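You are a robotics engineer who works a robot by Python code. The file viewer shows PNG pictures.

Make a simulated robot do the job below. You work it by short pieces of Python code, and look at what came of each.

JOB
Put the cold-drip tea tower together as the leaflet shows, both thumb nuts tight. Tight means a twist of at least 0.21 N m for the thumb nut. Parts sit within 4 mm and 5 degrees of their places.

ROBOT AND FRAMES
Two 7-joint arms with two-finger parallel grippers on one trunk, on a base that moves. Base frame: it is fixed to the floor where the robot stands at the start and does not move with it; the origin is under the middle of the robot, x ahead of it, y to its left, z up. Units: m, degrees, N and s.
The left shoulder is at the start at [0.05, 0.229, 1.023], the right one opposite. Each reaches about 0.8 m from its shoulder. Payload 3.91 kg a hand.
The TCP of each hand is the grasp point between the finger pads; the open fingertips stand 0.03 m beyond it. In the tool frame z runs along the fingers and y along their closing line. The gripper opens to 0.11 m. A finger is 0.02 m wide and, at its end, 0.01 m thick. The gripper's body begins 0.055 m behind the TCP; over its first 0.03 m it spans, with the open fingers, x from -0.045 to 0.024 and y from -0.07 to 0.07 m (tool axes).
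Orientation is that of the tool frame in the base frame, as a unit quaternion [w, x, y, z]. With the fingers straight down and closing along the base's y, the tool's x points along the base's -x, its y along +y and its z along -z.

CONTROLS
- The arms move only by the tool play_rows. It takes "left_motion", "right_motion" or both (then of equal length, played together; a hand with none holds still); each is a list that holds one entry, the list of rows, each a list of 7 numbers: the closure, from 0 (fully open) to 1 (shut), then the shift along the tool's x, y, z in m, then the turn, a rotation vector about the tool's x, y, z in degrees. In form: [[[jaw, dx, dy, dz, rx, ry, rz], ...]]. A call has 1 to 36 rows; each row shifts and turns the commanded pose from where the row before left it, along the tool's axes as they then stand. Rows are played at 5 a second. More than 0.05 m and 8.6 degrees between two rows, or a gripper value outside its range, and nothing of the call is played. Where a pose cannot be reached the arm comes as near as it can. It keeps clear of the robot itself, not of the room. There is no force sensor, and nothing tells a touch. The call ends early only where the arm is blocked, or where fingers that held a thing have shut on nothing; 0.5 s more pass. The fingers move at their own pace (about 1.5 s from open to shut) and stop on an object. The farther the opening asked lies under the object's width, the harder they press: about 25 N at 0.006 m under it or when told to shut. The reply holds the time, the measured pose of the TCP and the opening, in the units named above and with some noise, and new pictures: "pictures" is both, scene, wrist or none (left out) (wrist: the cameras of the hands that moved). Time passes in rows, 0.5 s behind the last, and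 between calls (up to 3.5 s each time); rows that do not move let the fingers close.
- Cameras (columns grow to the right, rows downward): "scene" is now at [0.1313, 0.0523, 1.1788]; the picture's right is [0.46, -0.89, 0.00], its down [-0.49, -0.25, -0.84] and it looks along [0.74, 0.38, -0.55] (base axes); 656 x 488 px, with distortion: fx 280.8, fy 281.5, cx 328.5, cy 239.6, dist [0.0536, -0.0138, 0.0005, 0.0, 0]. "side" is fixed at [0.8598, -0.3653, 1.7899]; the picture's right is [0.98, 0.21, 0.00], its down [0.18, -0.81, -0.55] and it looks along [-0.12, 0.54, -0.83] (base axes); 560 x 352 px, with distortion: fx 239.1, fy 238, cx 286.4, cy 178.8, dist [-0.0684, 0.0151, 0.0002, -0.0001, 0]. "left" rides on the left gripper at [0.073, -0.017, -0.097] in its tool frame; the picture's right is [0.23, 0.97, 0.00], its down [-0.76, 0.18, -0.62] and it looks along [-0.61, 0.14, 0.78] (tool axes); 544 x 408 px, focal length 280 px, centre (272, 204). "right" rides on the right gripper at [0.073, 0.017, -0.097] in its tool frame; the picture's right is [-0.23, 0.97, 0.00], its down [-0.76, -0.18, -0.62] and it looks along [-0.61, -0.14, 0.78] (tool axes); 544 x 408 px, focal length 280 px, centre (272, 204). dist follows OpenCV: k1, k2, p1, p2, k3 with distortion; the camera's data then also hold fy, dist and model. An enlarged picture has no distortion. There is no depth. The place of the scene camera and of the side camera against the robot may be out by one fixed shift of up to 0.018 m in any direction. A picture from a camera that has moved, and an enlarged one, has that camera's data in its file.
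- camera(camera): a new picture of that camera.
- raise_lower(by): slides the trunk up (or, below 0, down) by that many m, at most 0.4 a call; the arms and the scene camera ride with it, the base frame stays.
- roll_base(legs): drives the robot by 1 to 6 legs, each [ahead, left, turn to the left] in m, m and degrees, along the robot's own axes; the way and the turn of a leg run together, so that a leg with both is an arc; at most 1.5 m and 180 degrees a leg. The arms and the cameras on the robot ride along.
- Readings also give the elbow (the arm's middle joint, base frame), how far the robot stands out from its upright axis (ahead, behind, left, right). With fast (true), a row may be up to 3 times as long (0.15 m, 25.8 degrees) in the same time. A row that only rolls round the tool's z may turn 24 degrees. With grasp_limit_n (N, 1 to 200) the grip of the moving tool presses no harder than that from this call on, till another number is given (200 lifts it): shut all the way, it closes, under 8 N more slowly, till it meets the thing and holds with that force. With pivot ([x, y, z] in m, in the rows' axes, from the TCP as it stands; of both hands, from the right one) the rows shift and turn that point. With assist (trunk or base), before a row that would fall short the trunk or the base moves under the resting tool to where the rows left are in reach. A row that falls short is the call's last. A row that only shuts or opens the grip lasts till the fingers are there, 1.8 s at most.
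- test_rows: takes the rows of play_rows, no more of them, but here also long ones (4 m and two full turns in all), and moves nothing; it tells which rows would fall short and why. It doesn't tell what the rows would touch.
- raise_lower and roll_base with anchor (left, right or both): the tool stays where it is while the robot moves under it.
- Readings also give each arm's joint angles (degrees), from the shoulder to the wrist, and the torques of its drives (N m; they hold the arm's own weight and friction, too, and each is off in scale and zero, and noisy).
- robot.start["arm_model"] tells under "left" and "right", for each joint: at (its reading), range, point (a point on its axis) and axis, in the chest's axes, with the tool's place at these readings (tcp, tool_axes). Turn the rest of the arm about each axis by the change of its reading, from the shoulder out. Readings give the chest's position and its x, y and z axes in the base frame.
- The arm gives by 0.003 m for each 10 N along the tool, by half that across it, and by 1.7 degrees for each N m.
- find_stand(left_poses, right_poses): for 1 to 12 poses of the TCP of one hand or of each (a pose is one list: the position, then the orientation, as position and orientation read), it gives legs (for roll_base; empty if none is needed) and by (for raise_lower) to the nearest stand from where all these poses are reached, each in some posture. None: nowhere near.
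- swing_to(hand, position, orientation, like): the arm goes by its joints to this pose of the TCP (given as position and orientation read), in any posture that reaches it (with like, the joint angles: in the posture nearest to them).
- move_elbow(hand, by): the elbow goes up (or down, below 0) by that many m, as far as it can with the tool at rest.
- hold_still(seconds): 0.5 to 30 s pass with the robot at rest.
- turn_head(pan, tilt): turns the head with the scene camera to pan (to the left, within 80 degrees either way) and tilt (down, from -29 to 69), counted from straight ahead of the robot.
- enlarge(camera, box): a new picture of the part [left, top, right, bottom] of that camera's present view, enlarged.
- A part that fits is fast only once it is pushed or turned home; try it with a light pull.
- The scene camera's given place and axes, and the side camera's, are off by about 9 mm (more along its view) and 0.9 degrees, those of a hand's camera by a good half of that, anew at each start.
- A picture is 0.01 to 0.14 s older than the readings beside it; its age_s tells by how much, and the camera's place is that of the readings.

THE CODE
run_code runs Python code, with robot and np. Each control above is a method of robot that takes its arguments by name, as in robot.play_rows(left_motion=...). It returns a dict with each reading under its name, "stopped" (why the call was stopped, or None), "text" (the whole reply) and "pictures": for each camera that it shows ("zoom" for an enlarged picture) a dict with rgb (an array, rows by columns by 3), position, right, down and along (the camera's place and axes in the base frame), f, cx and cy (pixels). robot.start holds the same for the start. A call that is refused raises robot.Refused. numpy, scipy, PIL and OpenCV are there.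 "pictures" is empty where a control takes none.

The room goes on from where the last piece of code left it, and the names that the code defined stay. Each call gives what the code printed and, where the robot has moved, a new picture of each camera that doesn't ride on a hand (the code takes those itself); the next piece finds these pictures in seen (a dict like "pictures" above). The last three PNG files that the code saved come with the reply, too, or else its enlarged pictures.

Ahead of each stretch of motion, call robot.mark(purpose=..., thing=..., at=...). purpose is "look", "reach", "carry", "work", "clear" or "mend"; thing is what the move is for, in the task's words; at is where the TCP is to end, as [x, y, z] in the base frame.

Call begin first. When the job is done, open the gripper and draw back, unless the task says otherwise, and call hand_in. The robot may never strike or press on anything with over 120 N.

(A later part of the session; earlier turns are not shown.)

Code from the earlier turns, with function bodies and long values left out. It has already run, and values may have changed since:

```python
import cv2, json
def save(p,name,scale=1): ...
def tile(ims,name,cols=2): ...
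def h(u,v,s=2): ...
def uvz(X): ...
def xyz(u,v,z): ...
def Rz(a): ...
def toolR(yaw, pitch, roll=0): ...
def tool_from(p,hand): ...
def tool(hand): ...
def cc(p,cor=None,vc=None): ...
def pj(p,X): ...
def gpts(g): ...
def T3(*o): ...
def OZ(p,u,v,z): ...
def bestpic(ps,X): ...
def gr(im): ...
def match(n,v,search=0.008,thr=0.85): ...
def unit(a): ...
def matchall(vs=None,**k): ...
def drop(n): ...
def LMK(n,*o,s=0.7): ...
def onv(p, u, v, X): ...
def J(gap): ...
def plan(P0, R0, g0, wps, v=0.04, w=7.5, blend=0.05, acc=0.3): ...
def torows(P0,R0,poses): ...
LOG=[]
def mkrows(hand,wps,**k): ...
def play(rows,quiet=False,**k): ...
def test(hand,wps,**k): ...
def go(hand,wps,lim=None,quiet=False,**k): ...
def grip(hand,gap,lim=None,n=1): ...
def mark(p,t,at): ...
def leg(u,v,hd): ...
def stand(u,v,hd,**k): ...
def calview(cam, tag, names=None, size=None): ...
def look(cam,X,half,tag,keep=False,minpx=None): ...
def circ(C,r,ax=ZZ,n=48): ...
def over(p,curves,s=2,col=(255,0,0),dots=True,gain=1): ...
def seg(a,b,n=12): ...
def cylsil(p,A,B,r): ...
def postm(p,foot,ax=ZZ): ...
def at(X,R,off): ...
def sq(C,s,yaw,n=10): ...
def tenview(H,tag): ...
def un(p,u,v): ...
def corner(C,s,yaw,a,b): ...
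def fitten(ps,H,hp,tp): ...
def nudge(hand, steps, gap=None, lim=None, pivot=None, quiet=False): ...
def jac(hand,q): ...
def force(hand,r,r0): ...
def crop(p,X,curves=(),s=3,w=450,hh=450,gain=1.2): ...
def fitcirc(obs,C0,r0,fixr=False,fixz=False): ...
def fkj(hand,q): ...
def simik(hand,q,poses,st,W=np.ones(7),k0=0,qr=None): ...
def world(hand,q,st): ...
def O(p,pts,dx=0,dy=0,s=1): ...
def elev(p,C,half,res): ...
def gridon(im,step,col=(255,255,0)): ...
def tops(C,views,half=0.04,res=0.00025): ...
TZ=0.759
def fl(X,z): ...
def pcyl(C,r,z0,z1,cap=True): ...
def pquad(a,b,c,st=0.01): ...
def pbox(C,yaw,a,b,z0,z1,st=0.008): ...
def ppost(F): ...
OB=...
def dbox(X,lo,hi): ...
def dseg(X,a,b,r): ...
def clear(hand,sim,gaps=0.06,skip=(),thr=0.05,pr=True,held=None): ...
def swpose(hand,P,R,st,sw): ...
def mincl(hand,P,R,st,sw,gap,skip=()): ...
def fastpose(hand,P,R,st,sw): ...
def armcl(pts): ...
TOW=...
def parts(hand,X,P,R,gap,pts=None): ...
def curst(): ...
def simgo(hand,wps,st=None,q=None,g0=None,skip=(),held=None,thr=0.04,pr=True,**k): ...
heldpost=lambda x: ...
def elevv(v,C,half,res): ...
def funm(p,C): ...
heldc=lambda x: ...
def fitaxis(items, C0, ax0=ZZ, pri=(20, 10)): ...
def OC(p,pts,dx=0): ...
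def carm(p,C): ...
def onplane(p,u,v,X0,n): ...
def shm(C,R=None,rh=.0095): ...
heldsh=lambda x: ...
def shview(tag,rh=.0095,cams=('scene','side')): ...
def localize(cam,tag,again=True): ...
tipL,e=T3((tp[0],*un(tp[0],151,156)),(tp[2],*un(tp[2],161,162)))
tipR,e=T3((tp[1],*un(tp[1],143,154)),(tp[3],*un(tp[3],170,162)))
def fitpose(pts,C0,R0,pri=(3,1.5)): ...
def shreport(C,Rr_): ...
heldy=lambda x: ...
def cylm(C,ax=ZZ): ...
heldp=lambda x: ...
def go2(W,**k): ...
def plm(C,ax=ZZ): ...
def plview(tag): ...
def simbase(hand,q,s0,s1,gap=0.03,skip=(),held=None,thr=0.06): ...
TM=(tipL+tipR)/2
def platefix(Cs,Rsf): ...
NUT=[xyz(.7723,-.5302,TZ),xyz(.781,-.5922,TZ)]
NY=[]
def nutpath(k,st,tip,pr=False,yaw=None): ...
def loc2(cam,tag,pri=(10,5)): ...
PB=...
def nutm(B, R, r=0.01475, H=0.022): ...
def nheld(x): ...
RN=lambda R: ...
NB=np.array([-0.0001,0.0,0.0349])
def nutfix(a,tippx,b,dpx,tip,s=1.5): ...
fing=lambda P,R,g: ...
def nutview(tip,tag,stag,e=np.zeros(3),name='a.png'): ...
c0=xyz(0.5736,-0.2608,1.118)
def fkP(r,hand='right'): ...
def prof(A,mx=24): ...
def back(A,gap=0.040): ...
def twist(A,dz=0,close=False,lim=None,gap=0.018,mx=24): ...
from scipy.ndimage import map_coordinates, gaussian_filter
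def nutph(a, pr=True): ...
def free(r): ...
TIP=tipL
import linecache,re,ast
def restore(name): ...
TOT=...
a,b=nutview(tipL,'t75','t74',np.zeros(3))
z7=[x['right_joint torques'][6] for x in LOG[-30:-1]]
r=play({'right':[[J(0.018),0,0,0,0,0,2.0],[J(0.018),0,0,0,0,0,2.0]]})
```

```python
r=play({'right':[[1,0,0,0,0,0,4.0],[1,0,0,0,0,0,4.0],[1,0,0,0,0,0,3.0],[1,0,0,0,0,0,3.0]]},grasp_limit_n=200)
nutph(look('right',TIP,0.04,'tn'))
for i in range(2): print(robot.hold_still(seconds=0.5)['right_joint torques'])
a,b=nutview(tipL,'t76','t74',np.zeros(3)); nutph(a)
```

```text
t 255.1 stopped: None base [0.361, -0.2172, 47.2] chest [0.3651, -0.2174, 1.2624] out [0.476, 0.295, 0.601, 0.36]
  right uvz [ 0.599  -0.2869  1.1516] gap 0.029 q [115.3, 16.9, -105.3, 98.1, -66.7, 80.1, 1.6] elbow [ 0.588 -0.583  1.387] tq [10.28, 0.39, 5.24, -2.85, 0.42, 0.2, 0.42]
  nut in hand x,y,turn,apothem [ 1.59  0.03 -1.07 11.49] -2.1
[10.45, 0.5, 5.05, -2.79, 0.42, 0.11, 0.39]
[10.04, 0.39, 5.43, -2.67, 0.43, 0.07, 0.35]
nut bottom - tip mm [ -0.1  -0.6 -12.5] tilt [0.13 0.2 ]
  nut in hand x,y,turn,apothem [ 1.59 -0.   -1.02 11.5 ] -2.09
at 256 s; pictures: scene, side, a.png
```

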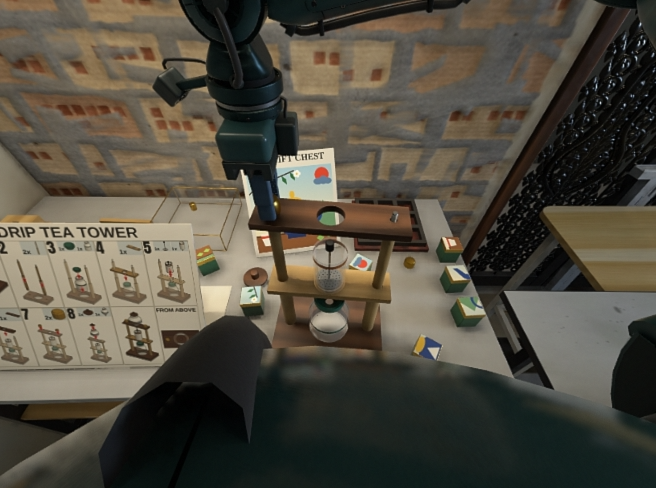

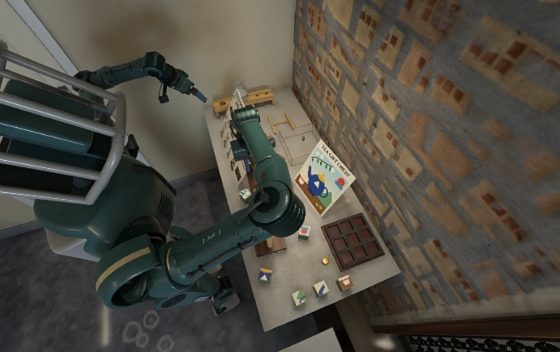

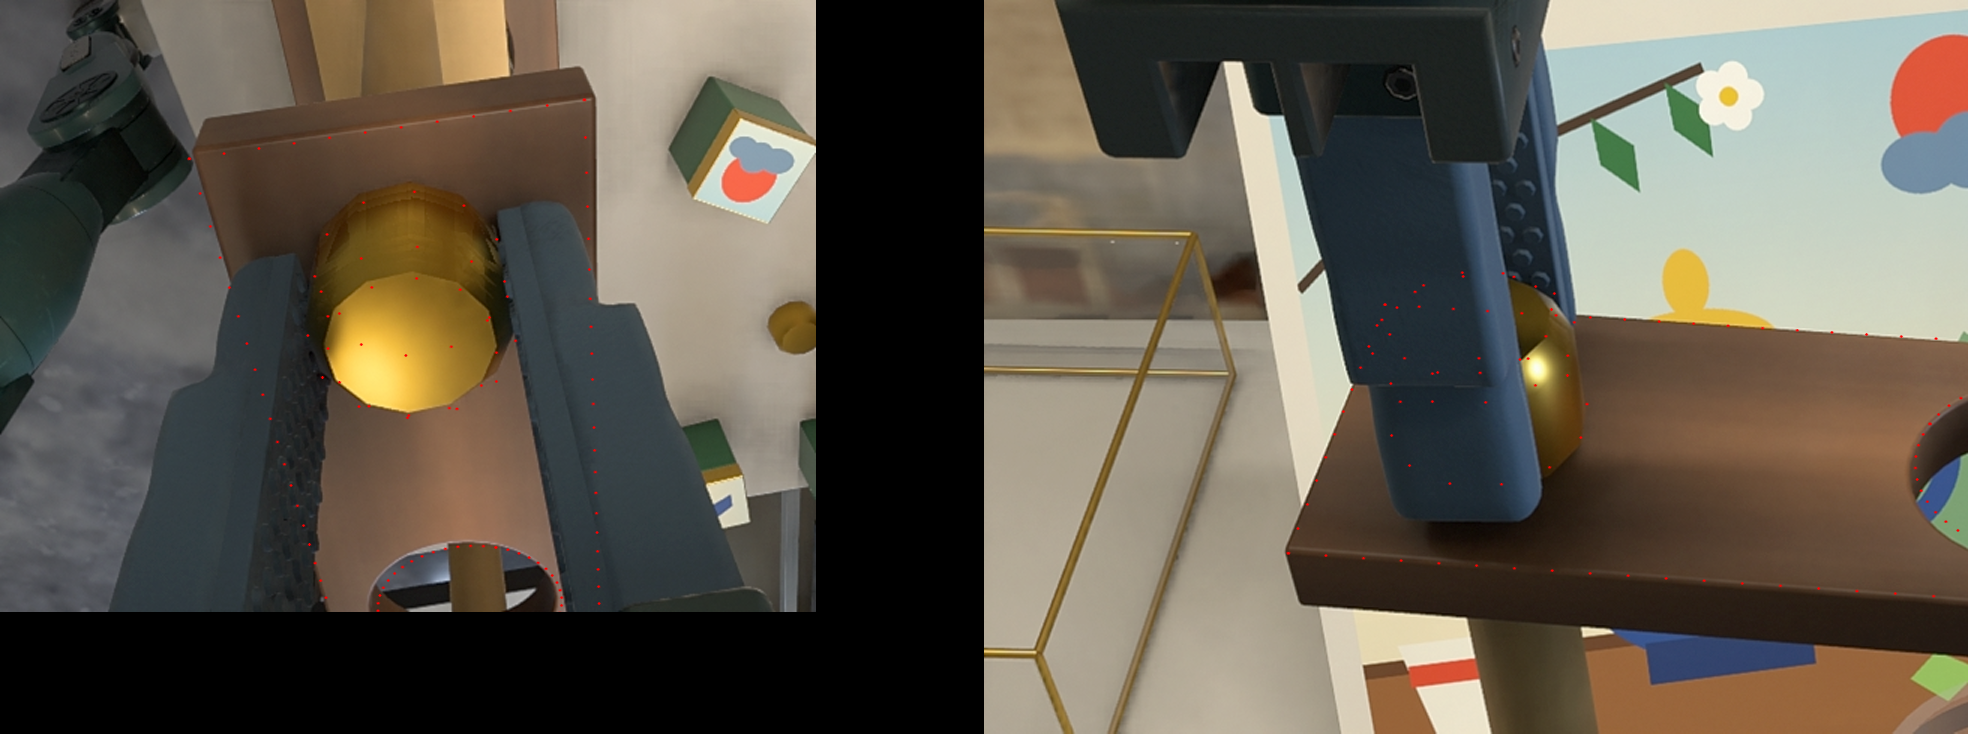

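```python
localize('scene','t77')
PA=[look('scene',X,0.035,'t77') for X in (tipL-[0,0,.02],tipR-[0,0,.02],fl(tipL,1.0),fl(tipR,1.0),fl(tipL,0.83),fl(tipR,.83))]
def unroll(p,X,r,z0,z1,a0=120,a1=280):
    an=np.radians(np.arange(a0,a1,0.5)+32); z=np.arange(z1,z0,-0.0002); A,Z=np.meshgrid(an,z)
    uv=pj(cc(p),np.stack([X[0]+r*np.cos(A),X[1]+r*np.sin(A),Z],-1)).astype(np.float32)
    g=cv2.remap(p['rgb'].astype(np.float32).mean(2),uv[...,0],uv[...,1],cv2.INTER_CUBIC); g=np.log(g+1); g=gaussian_filter(g,3)-gaussian_filter(g,(40,20)); g=g-0*g.mean(0)
    return g
def vis(g): return np.repeat(np.clip(128+g*2500,0,255).astype(np.uint8)[...,None],3,2)
ims=[unroll(PB[2],tipL,.0087,0.965,1.06),unroll(PA[2],tipL,.0087,0.965,1.06),unroll(PB[4],tipL,.0125,0.80,0.89),unroll(PA[4],tipL,.0125,0.80,0.89)]
tile([vis(g) for g in ims],'a.png',4)
tile([over(q_,[tipL,tipR],s=1,gain=1.3) for q_ in PA],'b.png',2)
```

```text
('scene', 't77') 25; 
scene median image offset mm [-0.88 -0.74] spread [0.93 0.31]
view fix [ 0.41  0.06 -1.66] [ 0.04 -0.04  0.4 ] rms 0.11
at 256 s; pictures: a.png, b.png
```

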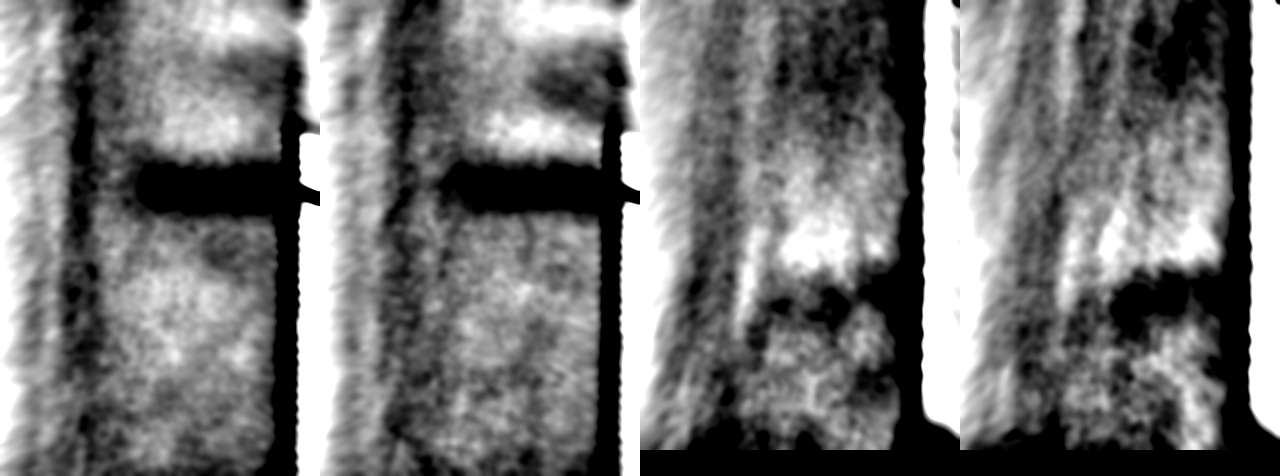

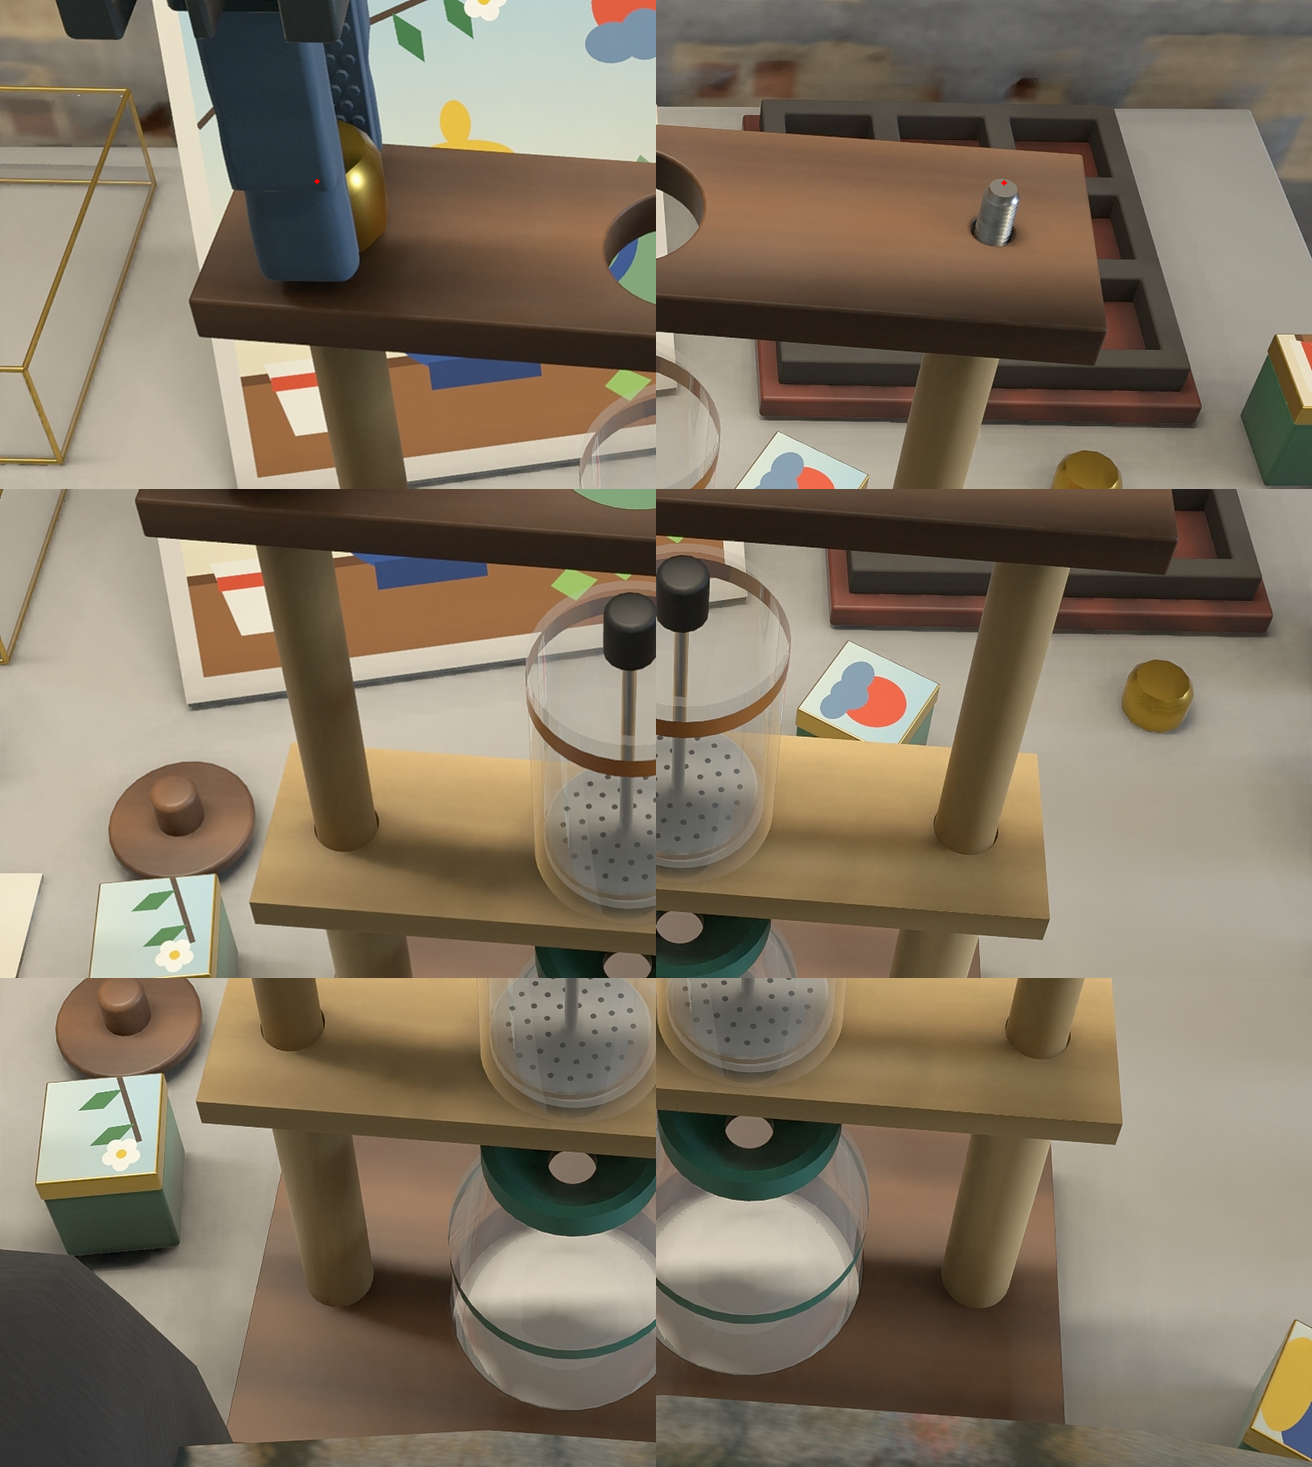

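```python
r=play({'right':[[1,0,0,0,0,0,1.5],[1,0,0,0,0,0,1.5]]})
print(robot.hold_still(seconds=0.5)['right_joint torques'])
a=look('right',TIP,0.04,'tn'); nutph(a); save(a,'a.png')
print(TOW.keys())
OB['nutL']=TOW['nutL']; print(uvz(OB['nutL'].mean(0)),uvz(OB['nutL'].max(0))[2])
P,R=tool('right'); print('yaw',np.degrees(np.arctan2(*uvz(-R[:,0])[1::-1])))
```

```text
t 256.7 stopped: None base [0.361, -0.2172, 47.2] chest [0.3651, -0.2174, 1.2624] out [0.479, 0.295, 0.601, 0.36]
  right uvz [ 0.5987 -0.2868  1.1516] gap 0.0287 q [115.5, 16.9, -105.6, 98.2, -66.5, 79.8, 4.7] elbow [ 0.585 -0.581  1.386] tq [10.66, 0.32, 4.97, -2.73, 0.25, 0.0, 0.4]
[10.25, 0.52, 5.46, -3.0, 0.13, 0.07, 0.38]
  nut in hand x,y,turn,apothem [ 1.58  0.03 -2.46 11.5 ] -2.2
dict_keys(['shelfIn', 'topIn', 'nutL', 'nutR', 'cylIn'])
[ 0.6008 -0.2854  1.135 ] 1.14
yaw -93.63944035721131
at 257 s; pictures: scene, side, a.png
```

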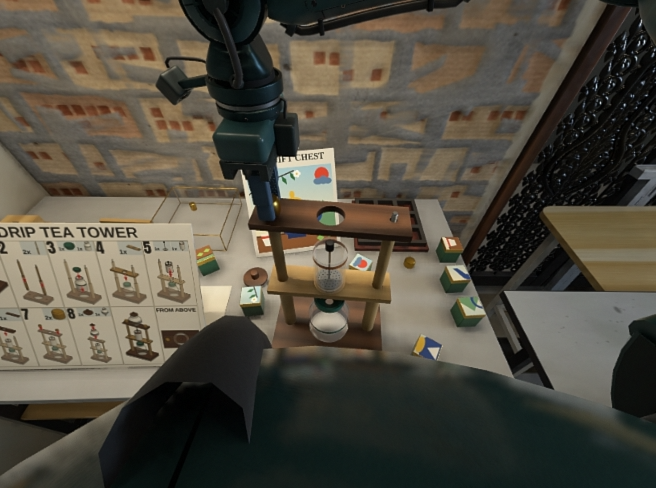

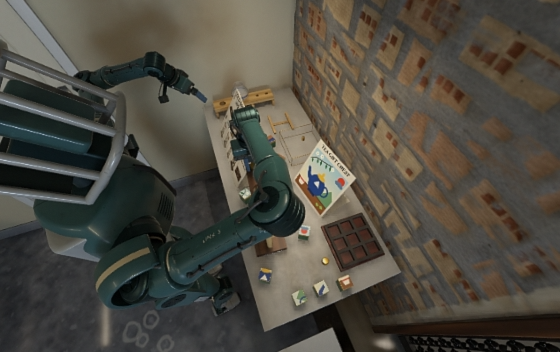

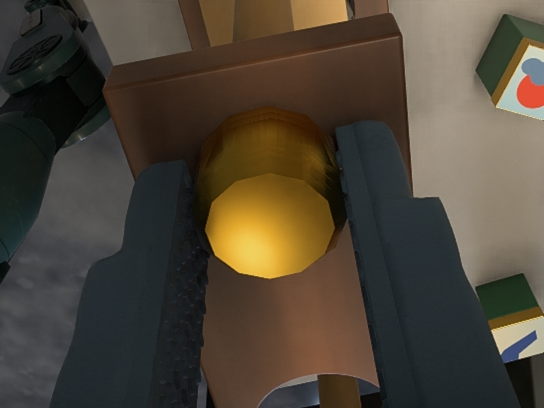

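```python
Rn=toolR(NY[1]-60,90); G=fl(NUT[1],0.7935)
W=[(fl(P,1.205),R,0.044),(xyz(0.71,-0.46,1.205),toolR(-65,90),0.044),(G+xyz(-0.005,0,0.25),Rn,0.044),(G+[0,0,0.035],Rn,0.044)]
o=simgo('right',W,g0=0.044,thr=0.05,blend=0.07)
cl=clear('right',o,0.044,('nutL','nut1','table','postL'),0.05,False)
assert min(x[0] for x in cl if x[3]>5)>=20
mark('clear','thumb nut',fl(P,1.205))
r=grip('right',0.044)
mark('reach','thumb nut',G)
r=go('right',W,blend=0.07)
localize('scene','t78')
a=look('right',fl(NUT[1],0.78),0.045,'t78'); b=look('scene',TM,0.10,'t78')
P,R=tool_from(a,'right')
cv=nutm(fl(NUT[1],TZ),Rz(32+NY[1]))+[fl(P,0.781)]
tile([over(a,cv,s=1.5,gain=1.2),over(b,[tipR,fl(tipL,1.139),circ(fl(TM,1.118),.0195)],s=1.5,gain=1.2)],'a.png')
```

```text
q end [  75.   44. -114.   65.  -85.   54. -106.] elbow [ 0.573 -0.722  1.193] margins [51. 40. 33. 46. 78. 23. 66.] min|q6| 54.0 err 0.0
  clearance mm [(5, 'finger', 'topIn', 0), (7, 'finger', 'nutL', 0), (18, 'finger', 'postL', 0), (19, 'finger', 'nut1', 59), (23, 'finger', 'tray', 59), (39, 'finger', 'table', 59), (43, 'finger', 'tin5', 59), (47, 'finger', 'tin6', 59)]
t 257.7 stopped: None base [0.361, -0.2172, 47.2] chest [0.3651, -0.2174, 1.2624] out [0.48, 0.295, 0.601, 0.36]
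  right uvz [ 0.5987 -0.2868  1.1515] gap 0.044 q [115.6, 16.9, -105.6, 98.2, -66.4, 79.8, 5.2] elbow [ 0.585 -0.581  1.386] tq [11.2, 0.35, 5.07, -2.59, 0.02, 0.05, 0.06]
21 rows: every row is in reach
t 262.2 stopped: None base [0.361, -0.2172, 47.2] chest [0.3672, -0.2179, 1.262] out [0.568, 0.295, 0.601, 0.5]
  right uvz [ 0.7792 -0.5934  0.8289] gap 0.044 q [74.8, 44.1, -113.7, 65.0, -85.6, 54.9, -105.5] elbow [ 0.574 -0.722  1.191] tq [11.41, 0.87, 4.14, -0.1, -0.13, 0.05, 0.06]
  at [ 0.7803 -0.5926  0.8287] err mm [-0.7 -0.4  0.2] deg [-0.36  0.41  0.  ]
('scene', 't78') 26; 
scene median image offset mm [-0.89 -0.83] spread [0.92 0.34]
view fix [ 0.47  0.02 -1.66] [-0.    0.02  0.47] rms 0.16
at 262 s; pictures: scene, side, a.png
```

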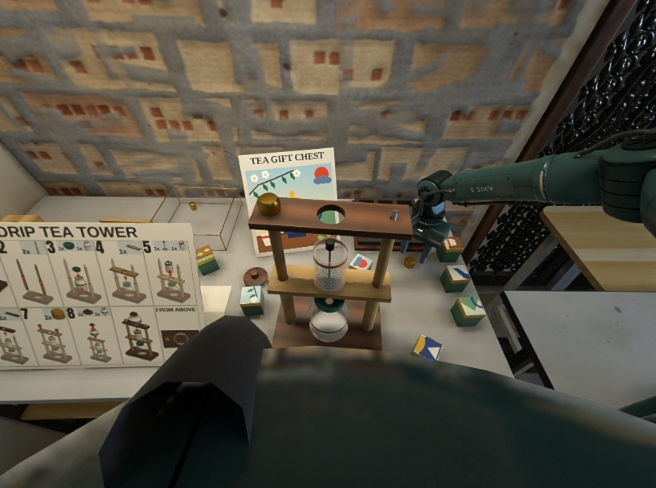

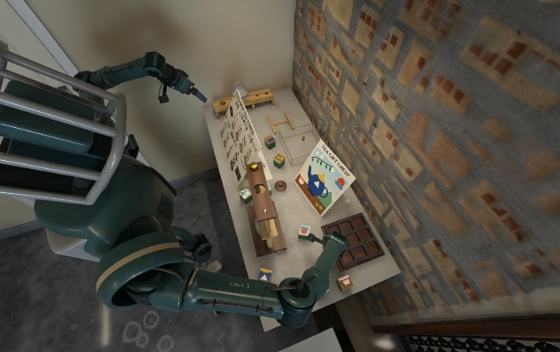

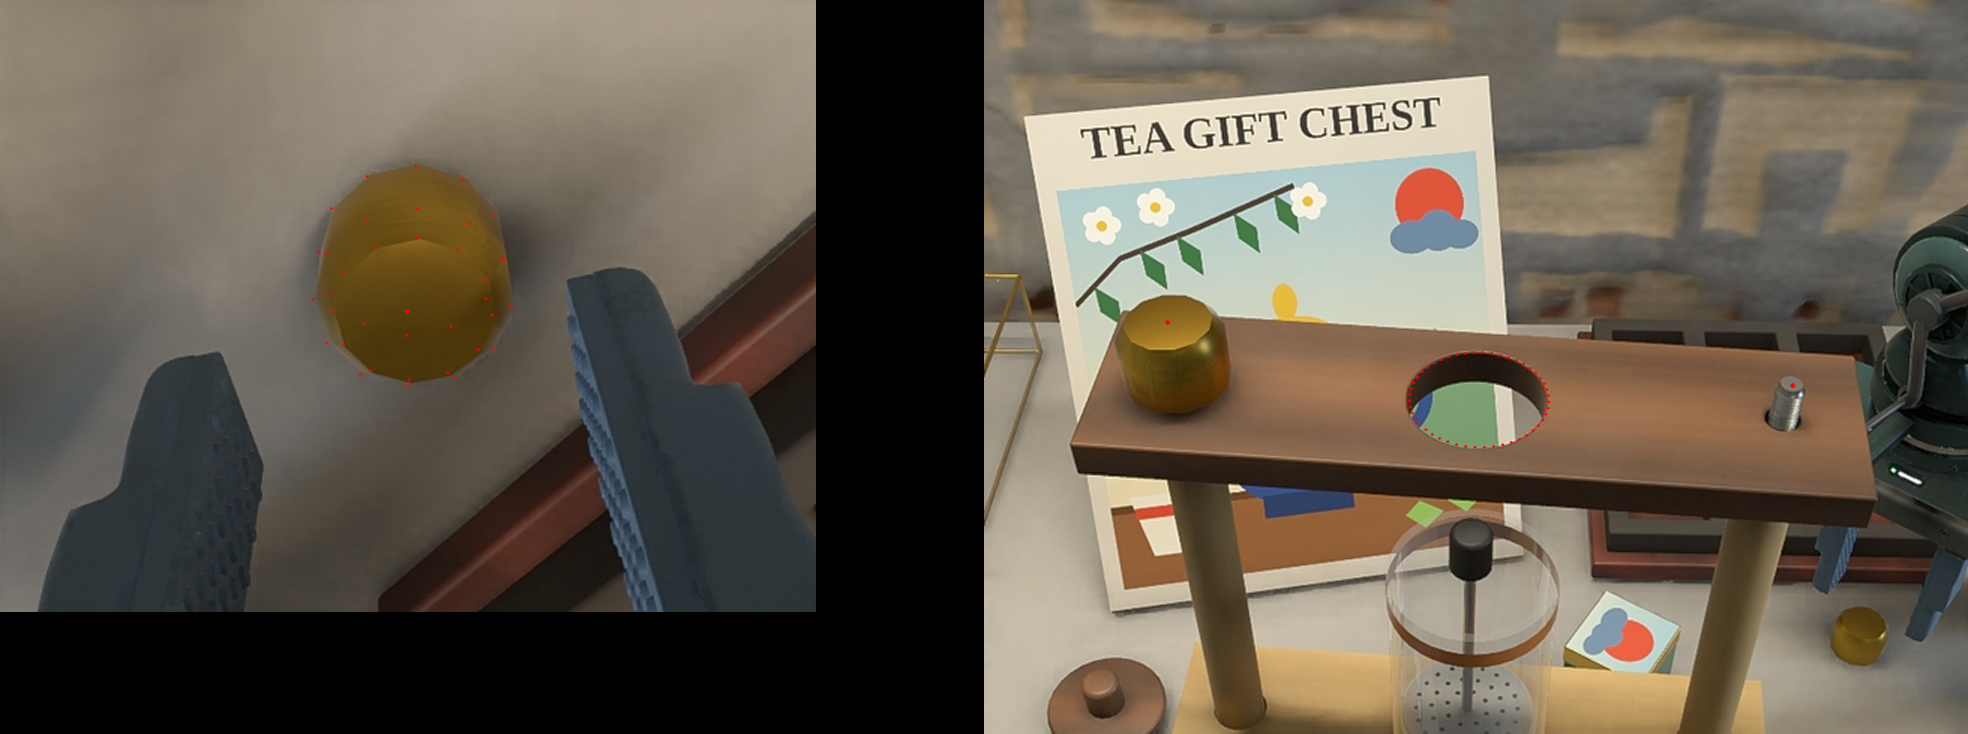

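```python
C=OZ(a,*h(414,309,1.5),0.781); d=uvz(C-P)*1e3; print(d)
r=nudge('right',[(d[0]+0.5,d[1]+0.3,-20,2,(0.36,-0.41,0)),(0,0,(0.7935-P[2])*1e3+20,3)])
a=look('right',fl(NUT[1],0.775),0.04,'t79'); x=nutph(a)
if abs(x[0]-0.75)<1.3 and abs(x[1])<1.6 and abs(x[2])<5:
    r=grip('right',0.018); a=look('right',fl(NUT[1],0.775),0.04,'t79'); x=nutph(a)
P,R=tool_from(a,'right')
save(over(a,nutm(P+R@NB,RN(R)),s=2,gain=1.2),'a.png')
```

```text
[  0.6151   0.9326 -47.7303]
t 263.5 stopped: None base [0.361, -0.2172, 47.2] chest [0.3673, -0.2179, 1.262] out [0.569, 0.295, 0.601, 0.484]
  right uvz [ 0.782  -0.5911  0.7938] gap 0.044 q [69.7, 40.6, -112.6, 58.0, -84.3, 51.4, -108.7] elbow [ 0.574 -0.707  1.168] tq [11.33, 1.53, 3.77, -0.3, -0.06, 0.02, 0.05]
  moved mm [  0.6   1.4 -35.2] deg [ 0.39 -0.54 -0.02] now [ 0.7808 -0.5912  0.7936]
  nut in hand x,y,turn,apothem [ 0.14 -0.83  0.63 11.42] -1.52
t 264.3 stopped: None base [0.361, -0.2172, 47.2] chest [0.3672, -0.2179, 1.262] out [0.569, 0.295, 0.601, 0.484]
  right uvz [ 0.7821 -0.5912  0.7941] gap 0.0285 q [69.7, 40.6, -112.6, 58.0, -84.3, 51.4, -108.8] elbow [ 0.574 -0.707  1.168] tq [11.3, 1.17, 3.54, -0.89, -0.01, 0.05, 0.03]
  nut in hand x,y,turn,apothem [-0.29  0.02 -0.26 11.5 ] -1.54
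at 264 s; pictures: scene, side, a.png
```

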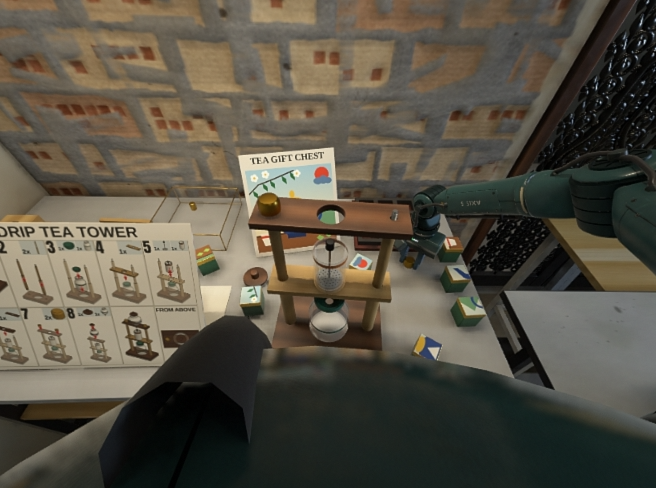

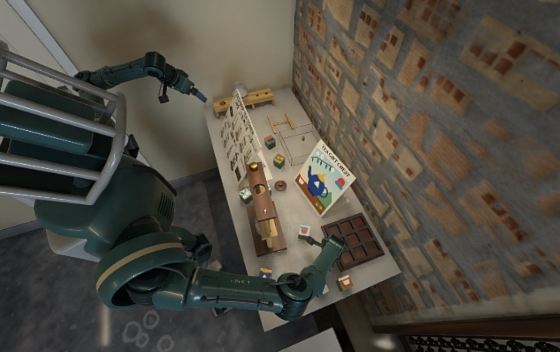

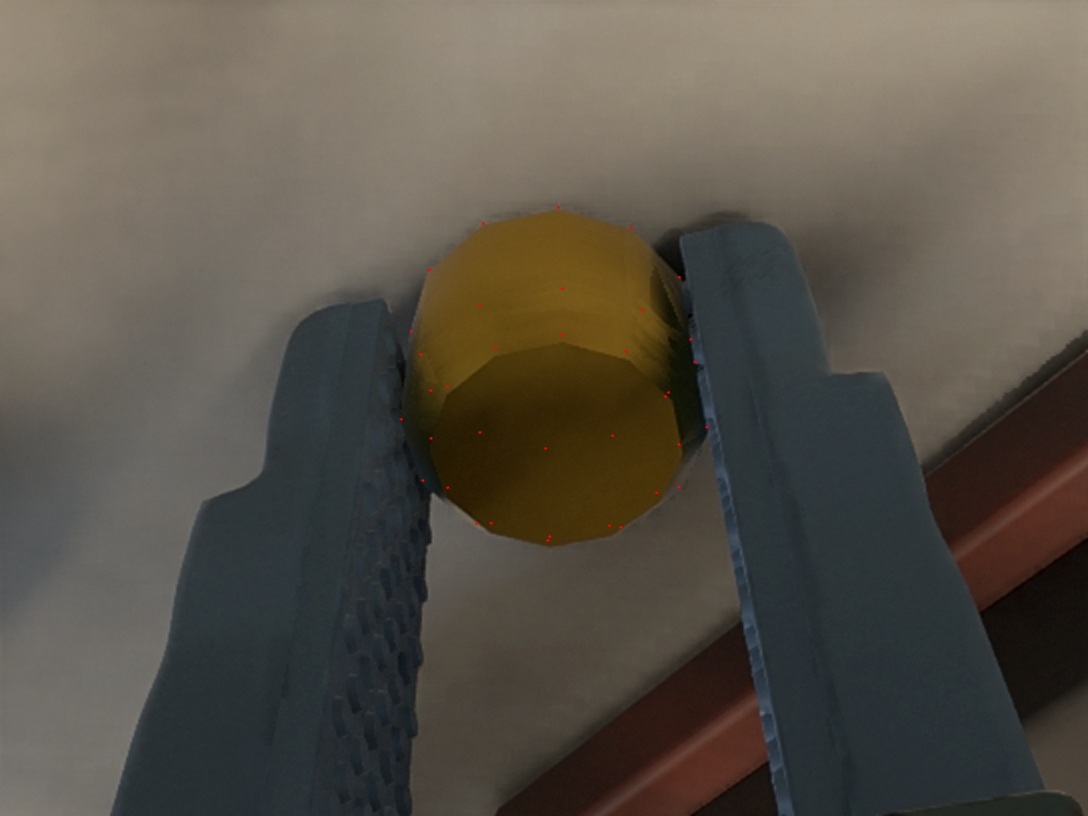

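```python
OB.pop('nut1',None)
for yw in (62,70):
    Rs_=toolR(yw,90)
    W=[(P+[0,0,0.06],R,0.018),(P+xyz(-0.02,0.01,0.28),toolR(-5,90),0.018),(xyz(0.68,-0.52,1.205),toolR(yw-25,90),0.018),(fl(tipR,1.203),Rs_,0.018)]
    o=simgo('right',W,skip=('table',),held=nheld,thr=0.06,blend=0.08)
    o2=simgo('right',[(fl(tipR,1.15),Rs_,0.018)],q=o[-1][0],skip=('table',))
```

```text
q end [ 117.   50.  -94.  120.  -67.   95. -156.] elbow [ 0.55  -0.752  1.358] margins [53. 64. 33. 24. 76. 17. 16.] min|q6| 52.0 err 0.0
  clearance mm [(24, 'finger', 'tray', 0), (32, 'held', 'tray', 0), (37, 'held', 'postR', 48), (39, 'body', 'tin5', 0), (42, 'body', 'tin6', 0), (43, 'finger', 'postR', 47), (47, 'held', 'topIn', 39), (53, 'finger', 'tin6', 0), (55, 'finger', 'topIn', 48), (56, 'finger', 'tin5', 0)]
  q end [ 112.   51.  -98.  124.  -74.   90. -154.] elbow [ 0.555 -0.754  1.337] margins [53. 73. 49. 20. 90. 20. 16.] min|q6| 90.0 err 0.0
  clearance mm [(2, 'finger', 'topIn', 7), (4, 'finger', 'postR', 7)]
  q end [ 117.   50.  -94.  120.  -67.   95. -164.] elbow [ 0.55  -0.752  1.357] margins [53. 64. 33. 24. 76. 17.  8.] min|q6| 52.0 err 0.0
  clearance mm [(24, 'finger', 'tray', 0), (32, 'held', 'tray', 0), (37, 'held', 'postR', 48), (39, 'body', 'tin5', 0), (42, 'body', 'tin6', 0), (43, 'finger', 'postR', 47), (47, 'held', 'topIn', 39), (53, 'finger', 'tin6', 0), (55, 'finger', 'topIn', 48), (56, 'finger', 'tin5', 0)]
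  q end [ 111.   51.  -98.  124.  -74.   90. -162.] elbow [ 0.555 -0.754  1.336] margins [54. 73. 49. 20. 90. 20.  8.] min|q6| 90.0 err 0.0
  clearance mm [(2, 'finger', 'topIn', 7), (4, 'finger', 'postR', 7)]
at 264 s; pictures: none, as the robot has not moved
```

```python
mark('carry','thumb nut',fl(tipR,1.16)); TIP=tipR
r=go('right',W,blend=0.08)
localize('scene','t80')
a=look('right',tipR+[0,0,0.025],0.04,'t80'); b=look('scene',tipR+[0,0,0.025],0.04,'t80'); P,R=tool_from(a,'right'); nutph(a)
B=P+R@NB; cv=nutm(B,RN(R))+[tipR,circ(fl(B,tipR[2]),.003,n=16)]
tile([over(a,cv,s=1.5,gain=1.2),over(b,cv,s=1.5,gain=1.2)],'a.png'); print(fkP(r))
```

```text
21 rows: every row is in reach
t 269.0 stopped: None base [0.361, -0.2172, 47.2] chest [0.3674, -0.2181, 1.2623] out [0.424, 0.295, 0.601, 0.516]
  right uvz [ 0.5892 -0.4572  1.2024] gap 0.0285 q [117.3, 50.3, -95.1, 120.5, -67.1, 94.6, -164.2] elbow [ 0.546 -0.752  1.358] tq [7.71, -1.17, 5.36, -2.79, -0.03, 0.03, 0.01]
  at [ 0.5867 -0.456   1.2017] err mm [-0.8 -0.5 -1.3] deg [ 0.39 -0.14 -0.03]
('scene', 't80') 26; 
scene median image offset mm [-0.76 -0.84] spread [0.99 0.37]
view fix [ 0.46  0.29 -1.74] [-0.17 -0.15  0.45] rms 0.11
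  nut in hand x,y,turn,apothem [-0.32  0.01 -0.19 11.54] -2.39
[ 0.5892 -0.4579  1.1673]
at 269 s; pictures: scene, side, a.png
```

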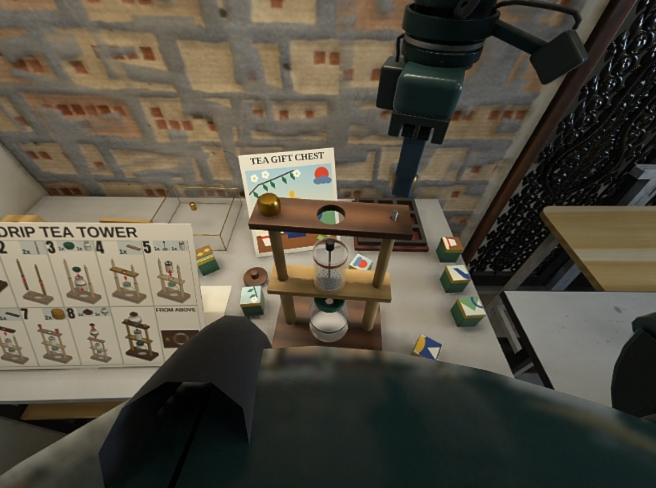

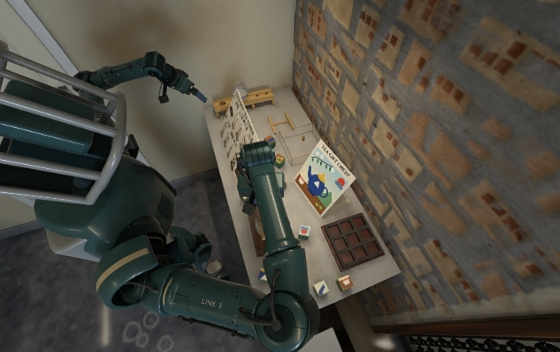

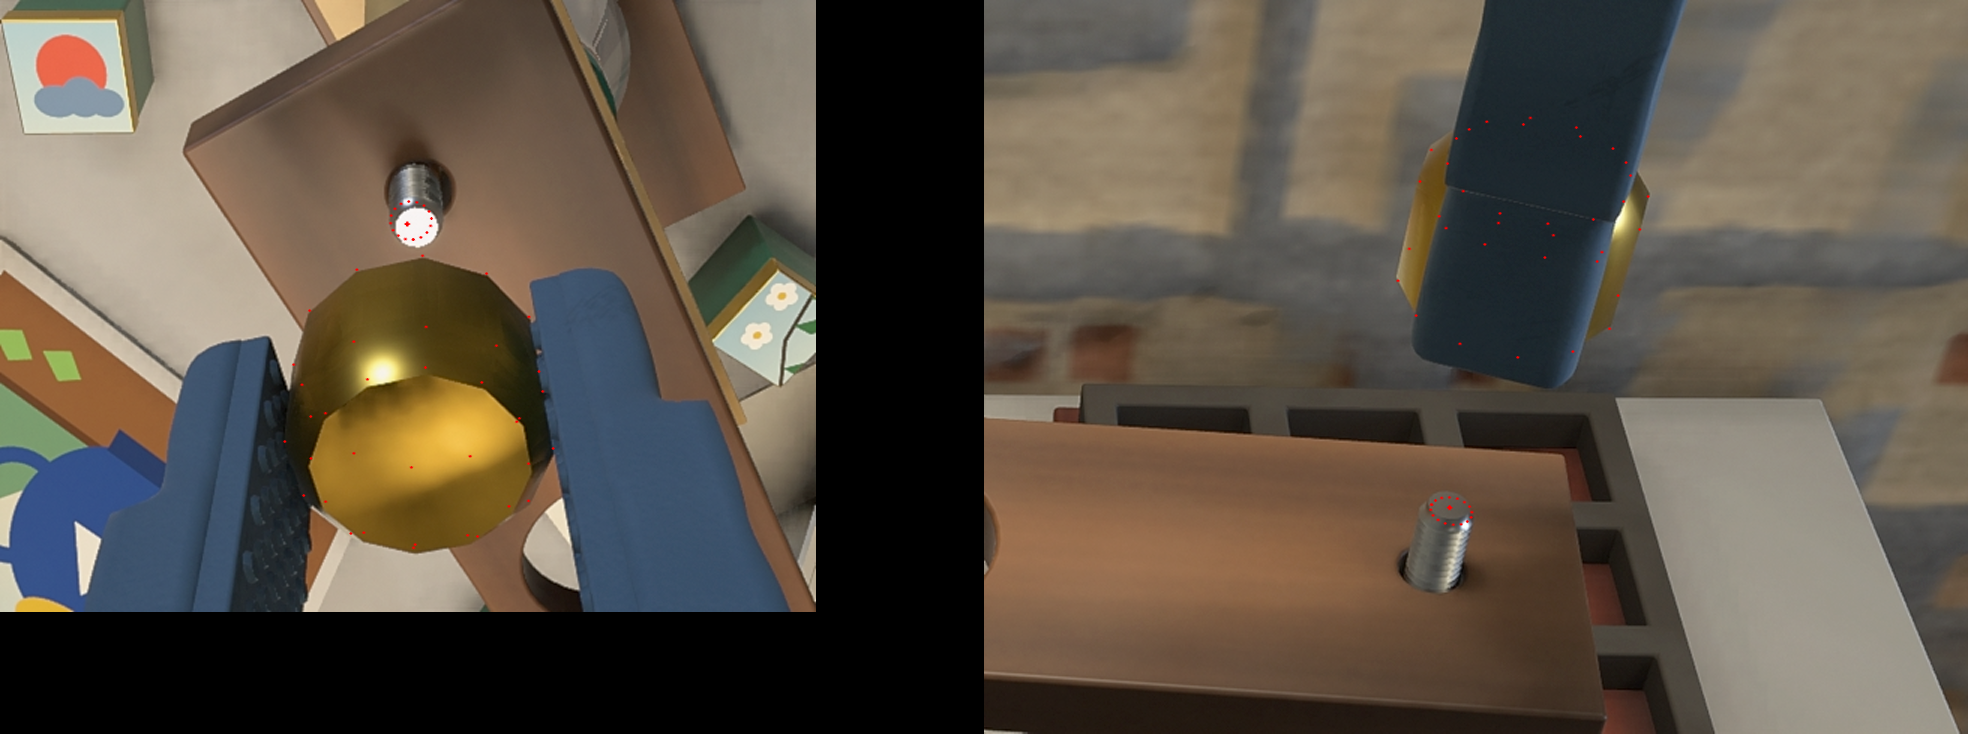

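```python
NB=np.array([-0.0004,0.0,0.0349])
e,d=nutfix(a,(417,227),b,(0,1),tipR)
e0=e.copy(); PLE=[OZ(a,*h(u,v,1.5),1.117-e0[2])+e0 for u,v in ((184,152),(490,609),(552,4),(785,609))]
tl=np.degrees(uvz(-R[:,2]))
r=nudge('right',[(d[0],d[1]+0.4,-18,2,(tl[1],-tl[0],0)),(0,0,d[2]+18+3,3)],pivot=NB); r0=r; print(fkP(r))
a=look('right',tipR,0.045,'t81'); b=look('scene',tipR+[0,0,0.01],0.04,'t80'); P,R=tool_from(a,'right')
B=P+R@NB; print(uvz(B+e0-tipR)*1e3)
tile([over(a,nutm(B,RN(R))+[seg(PLE[0]-e0,PLE[1]-e0,20),seg(PLE[2]-e0,PLE[3]-e0,20)],s=1.5,gain=1.2),over(b,nutm(B+e0,RN(R))+[tipR],s=1.5,gain=1.2)],'a.png')
```

```text
pose error [ 1.3 -0.7 -1.3] res [ 0.  -0.5  0.5  0.5] tip - nut bottom mm [ -0.7   0.5 -36.1] tilt [-0.14 -0.39]
t 270.2 stopped: None base [0.361, -0.2172, 47.2] chest [0.3674, -0.2179, 1.2623] out [0.424, 0.295, 0.601, 0.517]
  right uvz [ 0.5868 -0.4562  1.1697] gap 0.0285 q [113.7, 50.4, -96.8, 122.8, -71.4, 91.7, -162.9] elbow [ 0.553 -0.752  1.346] tq [8.14, -0.88, 5.27, -1.84, -0.11, 0.07, 0.05]
  moved mm [ -0.    2.2 -30.6] deg [-0.51 -0.12 -0.03] now [ 0.5866 -0.4534  1.1712]
[ 0.5887 -0.4557  1.1358]
[0.6558 1.7231 5.5351]
at 270 s; pictures: scene, side, a.png
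```

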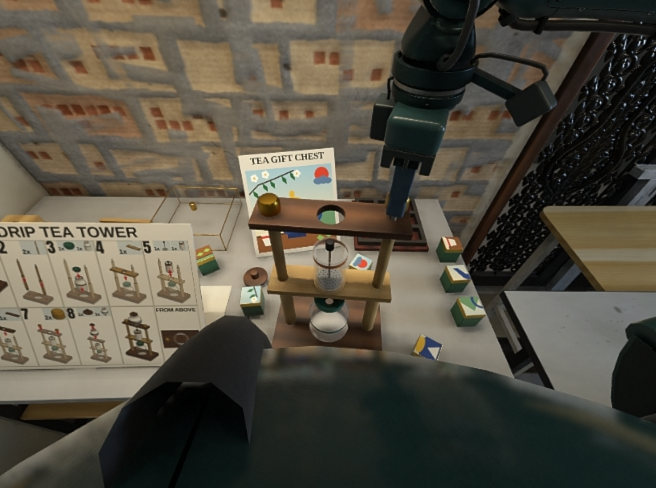

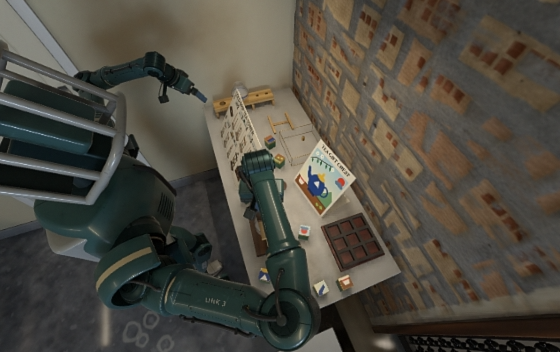

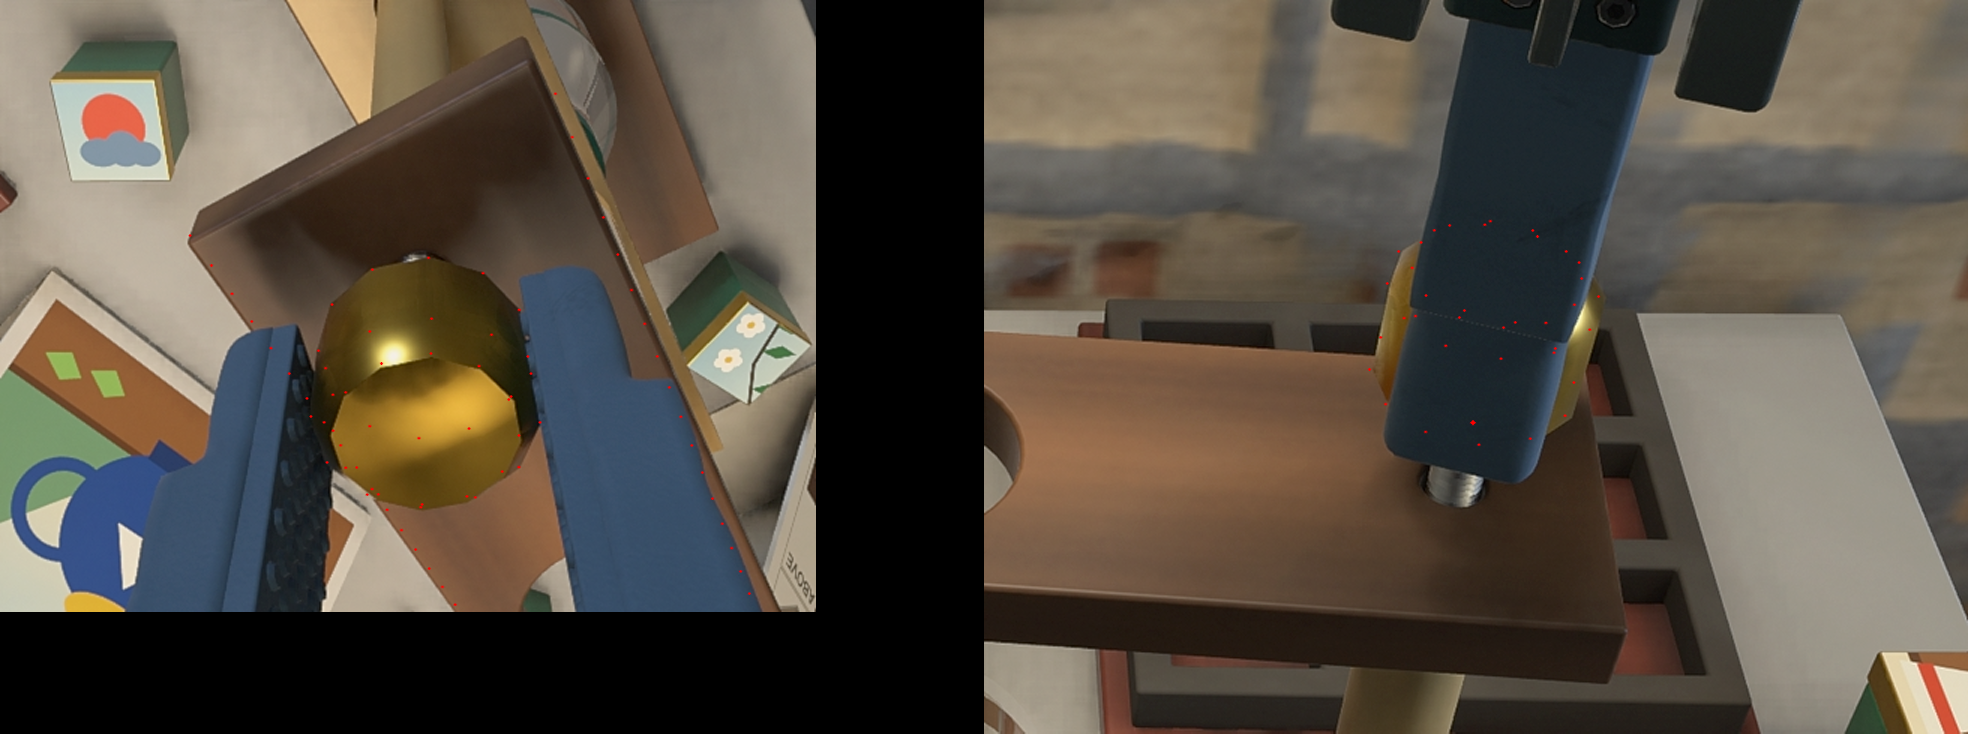

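```python
e,_=nutfix(a,(188,242),b,(5,5),PLE[0]); d=uvz(tipR-(B+e))*1e3; print(d)
assert abs(d[0])<2 and abs(d[1])<2.2 and -7<d[2]<-2
r=nudge('right',[(d[0],d[1],d[2]+1.5,1),(0,0,-1.5-7.3,4)],pivot=NB); force('right',r,r0); print(fkP(r))
a,b=nutview(tipR,'t82','t80',np.zeros(3)); nutph(a)
```

```text
pose error [ 0.6 -1.2 -1.6] res [ 0.1 -0.4  0.4  0.5] tip - nut bottom mm [ 25.9 -25.3 -17.7] tilt [-0.26  0.12]
[ 0.0977 -1.137  -5.2486]
t 271.6 stopped: None base [0.361, -0.2172, 47.2] chest [0.3673, -0.2178, 1.2625] out [0.424, 0.295, 0.601, 0.519]
  right uvz [ 0.5868 -0.4557  1.1566] gap 0.0285 q [113.1, 50.8, -98.8, 123.8, -73.0, 89.7, -162.9] elbow [ 0.548 -0.756  1.344] tq [8.58, -1.04, 5.4, -1.91, -0.04, 0.16, 0.0]
  moved mm [ -0.6  -2.3 -14.2] deg [ 0.11  0.15 -0.07] now [ 0.586  -0.4558  1.157 ]
  hand pushes (N, uvz) [0.  0.2 1.2] twist [-0.12  0.08  0.05]
[ 0.5882 -0.4565  1.122 ]
nut bottom - tip mm [-1.3  0.1 -7.4] tilt [-0.11  0.01]
  nut in hand x,y,turn,apothem [-0.32  0.02 -0.38 11.54] -2.1
at 272 s; pictures: scene, side, a.png
```

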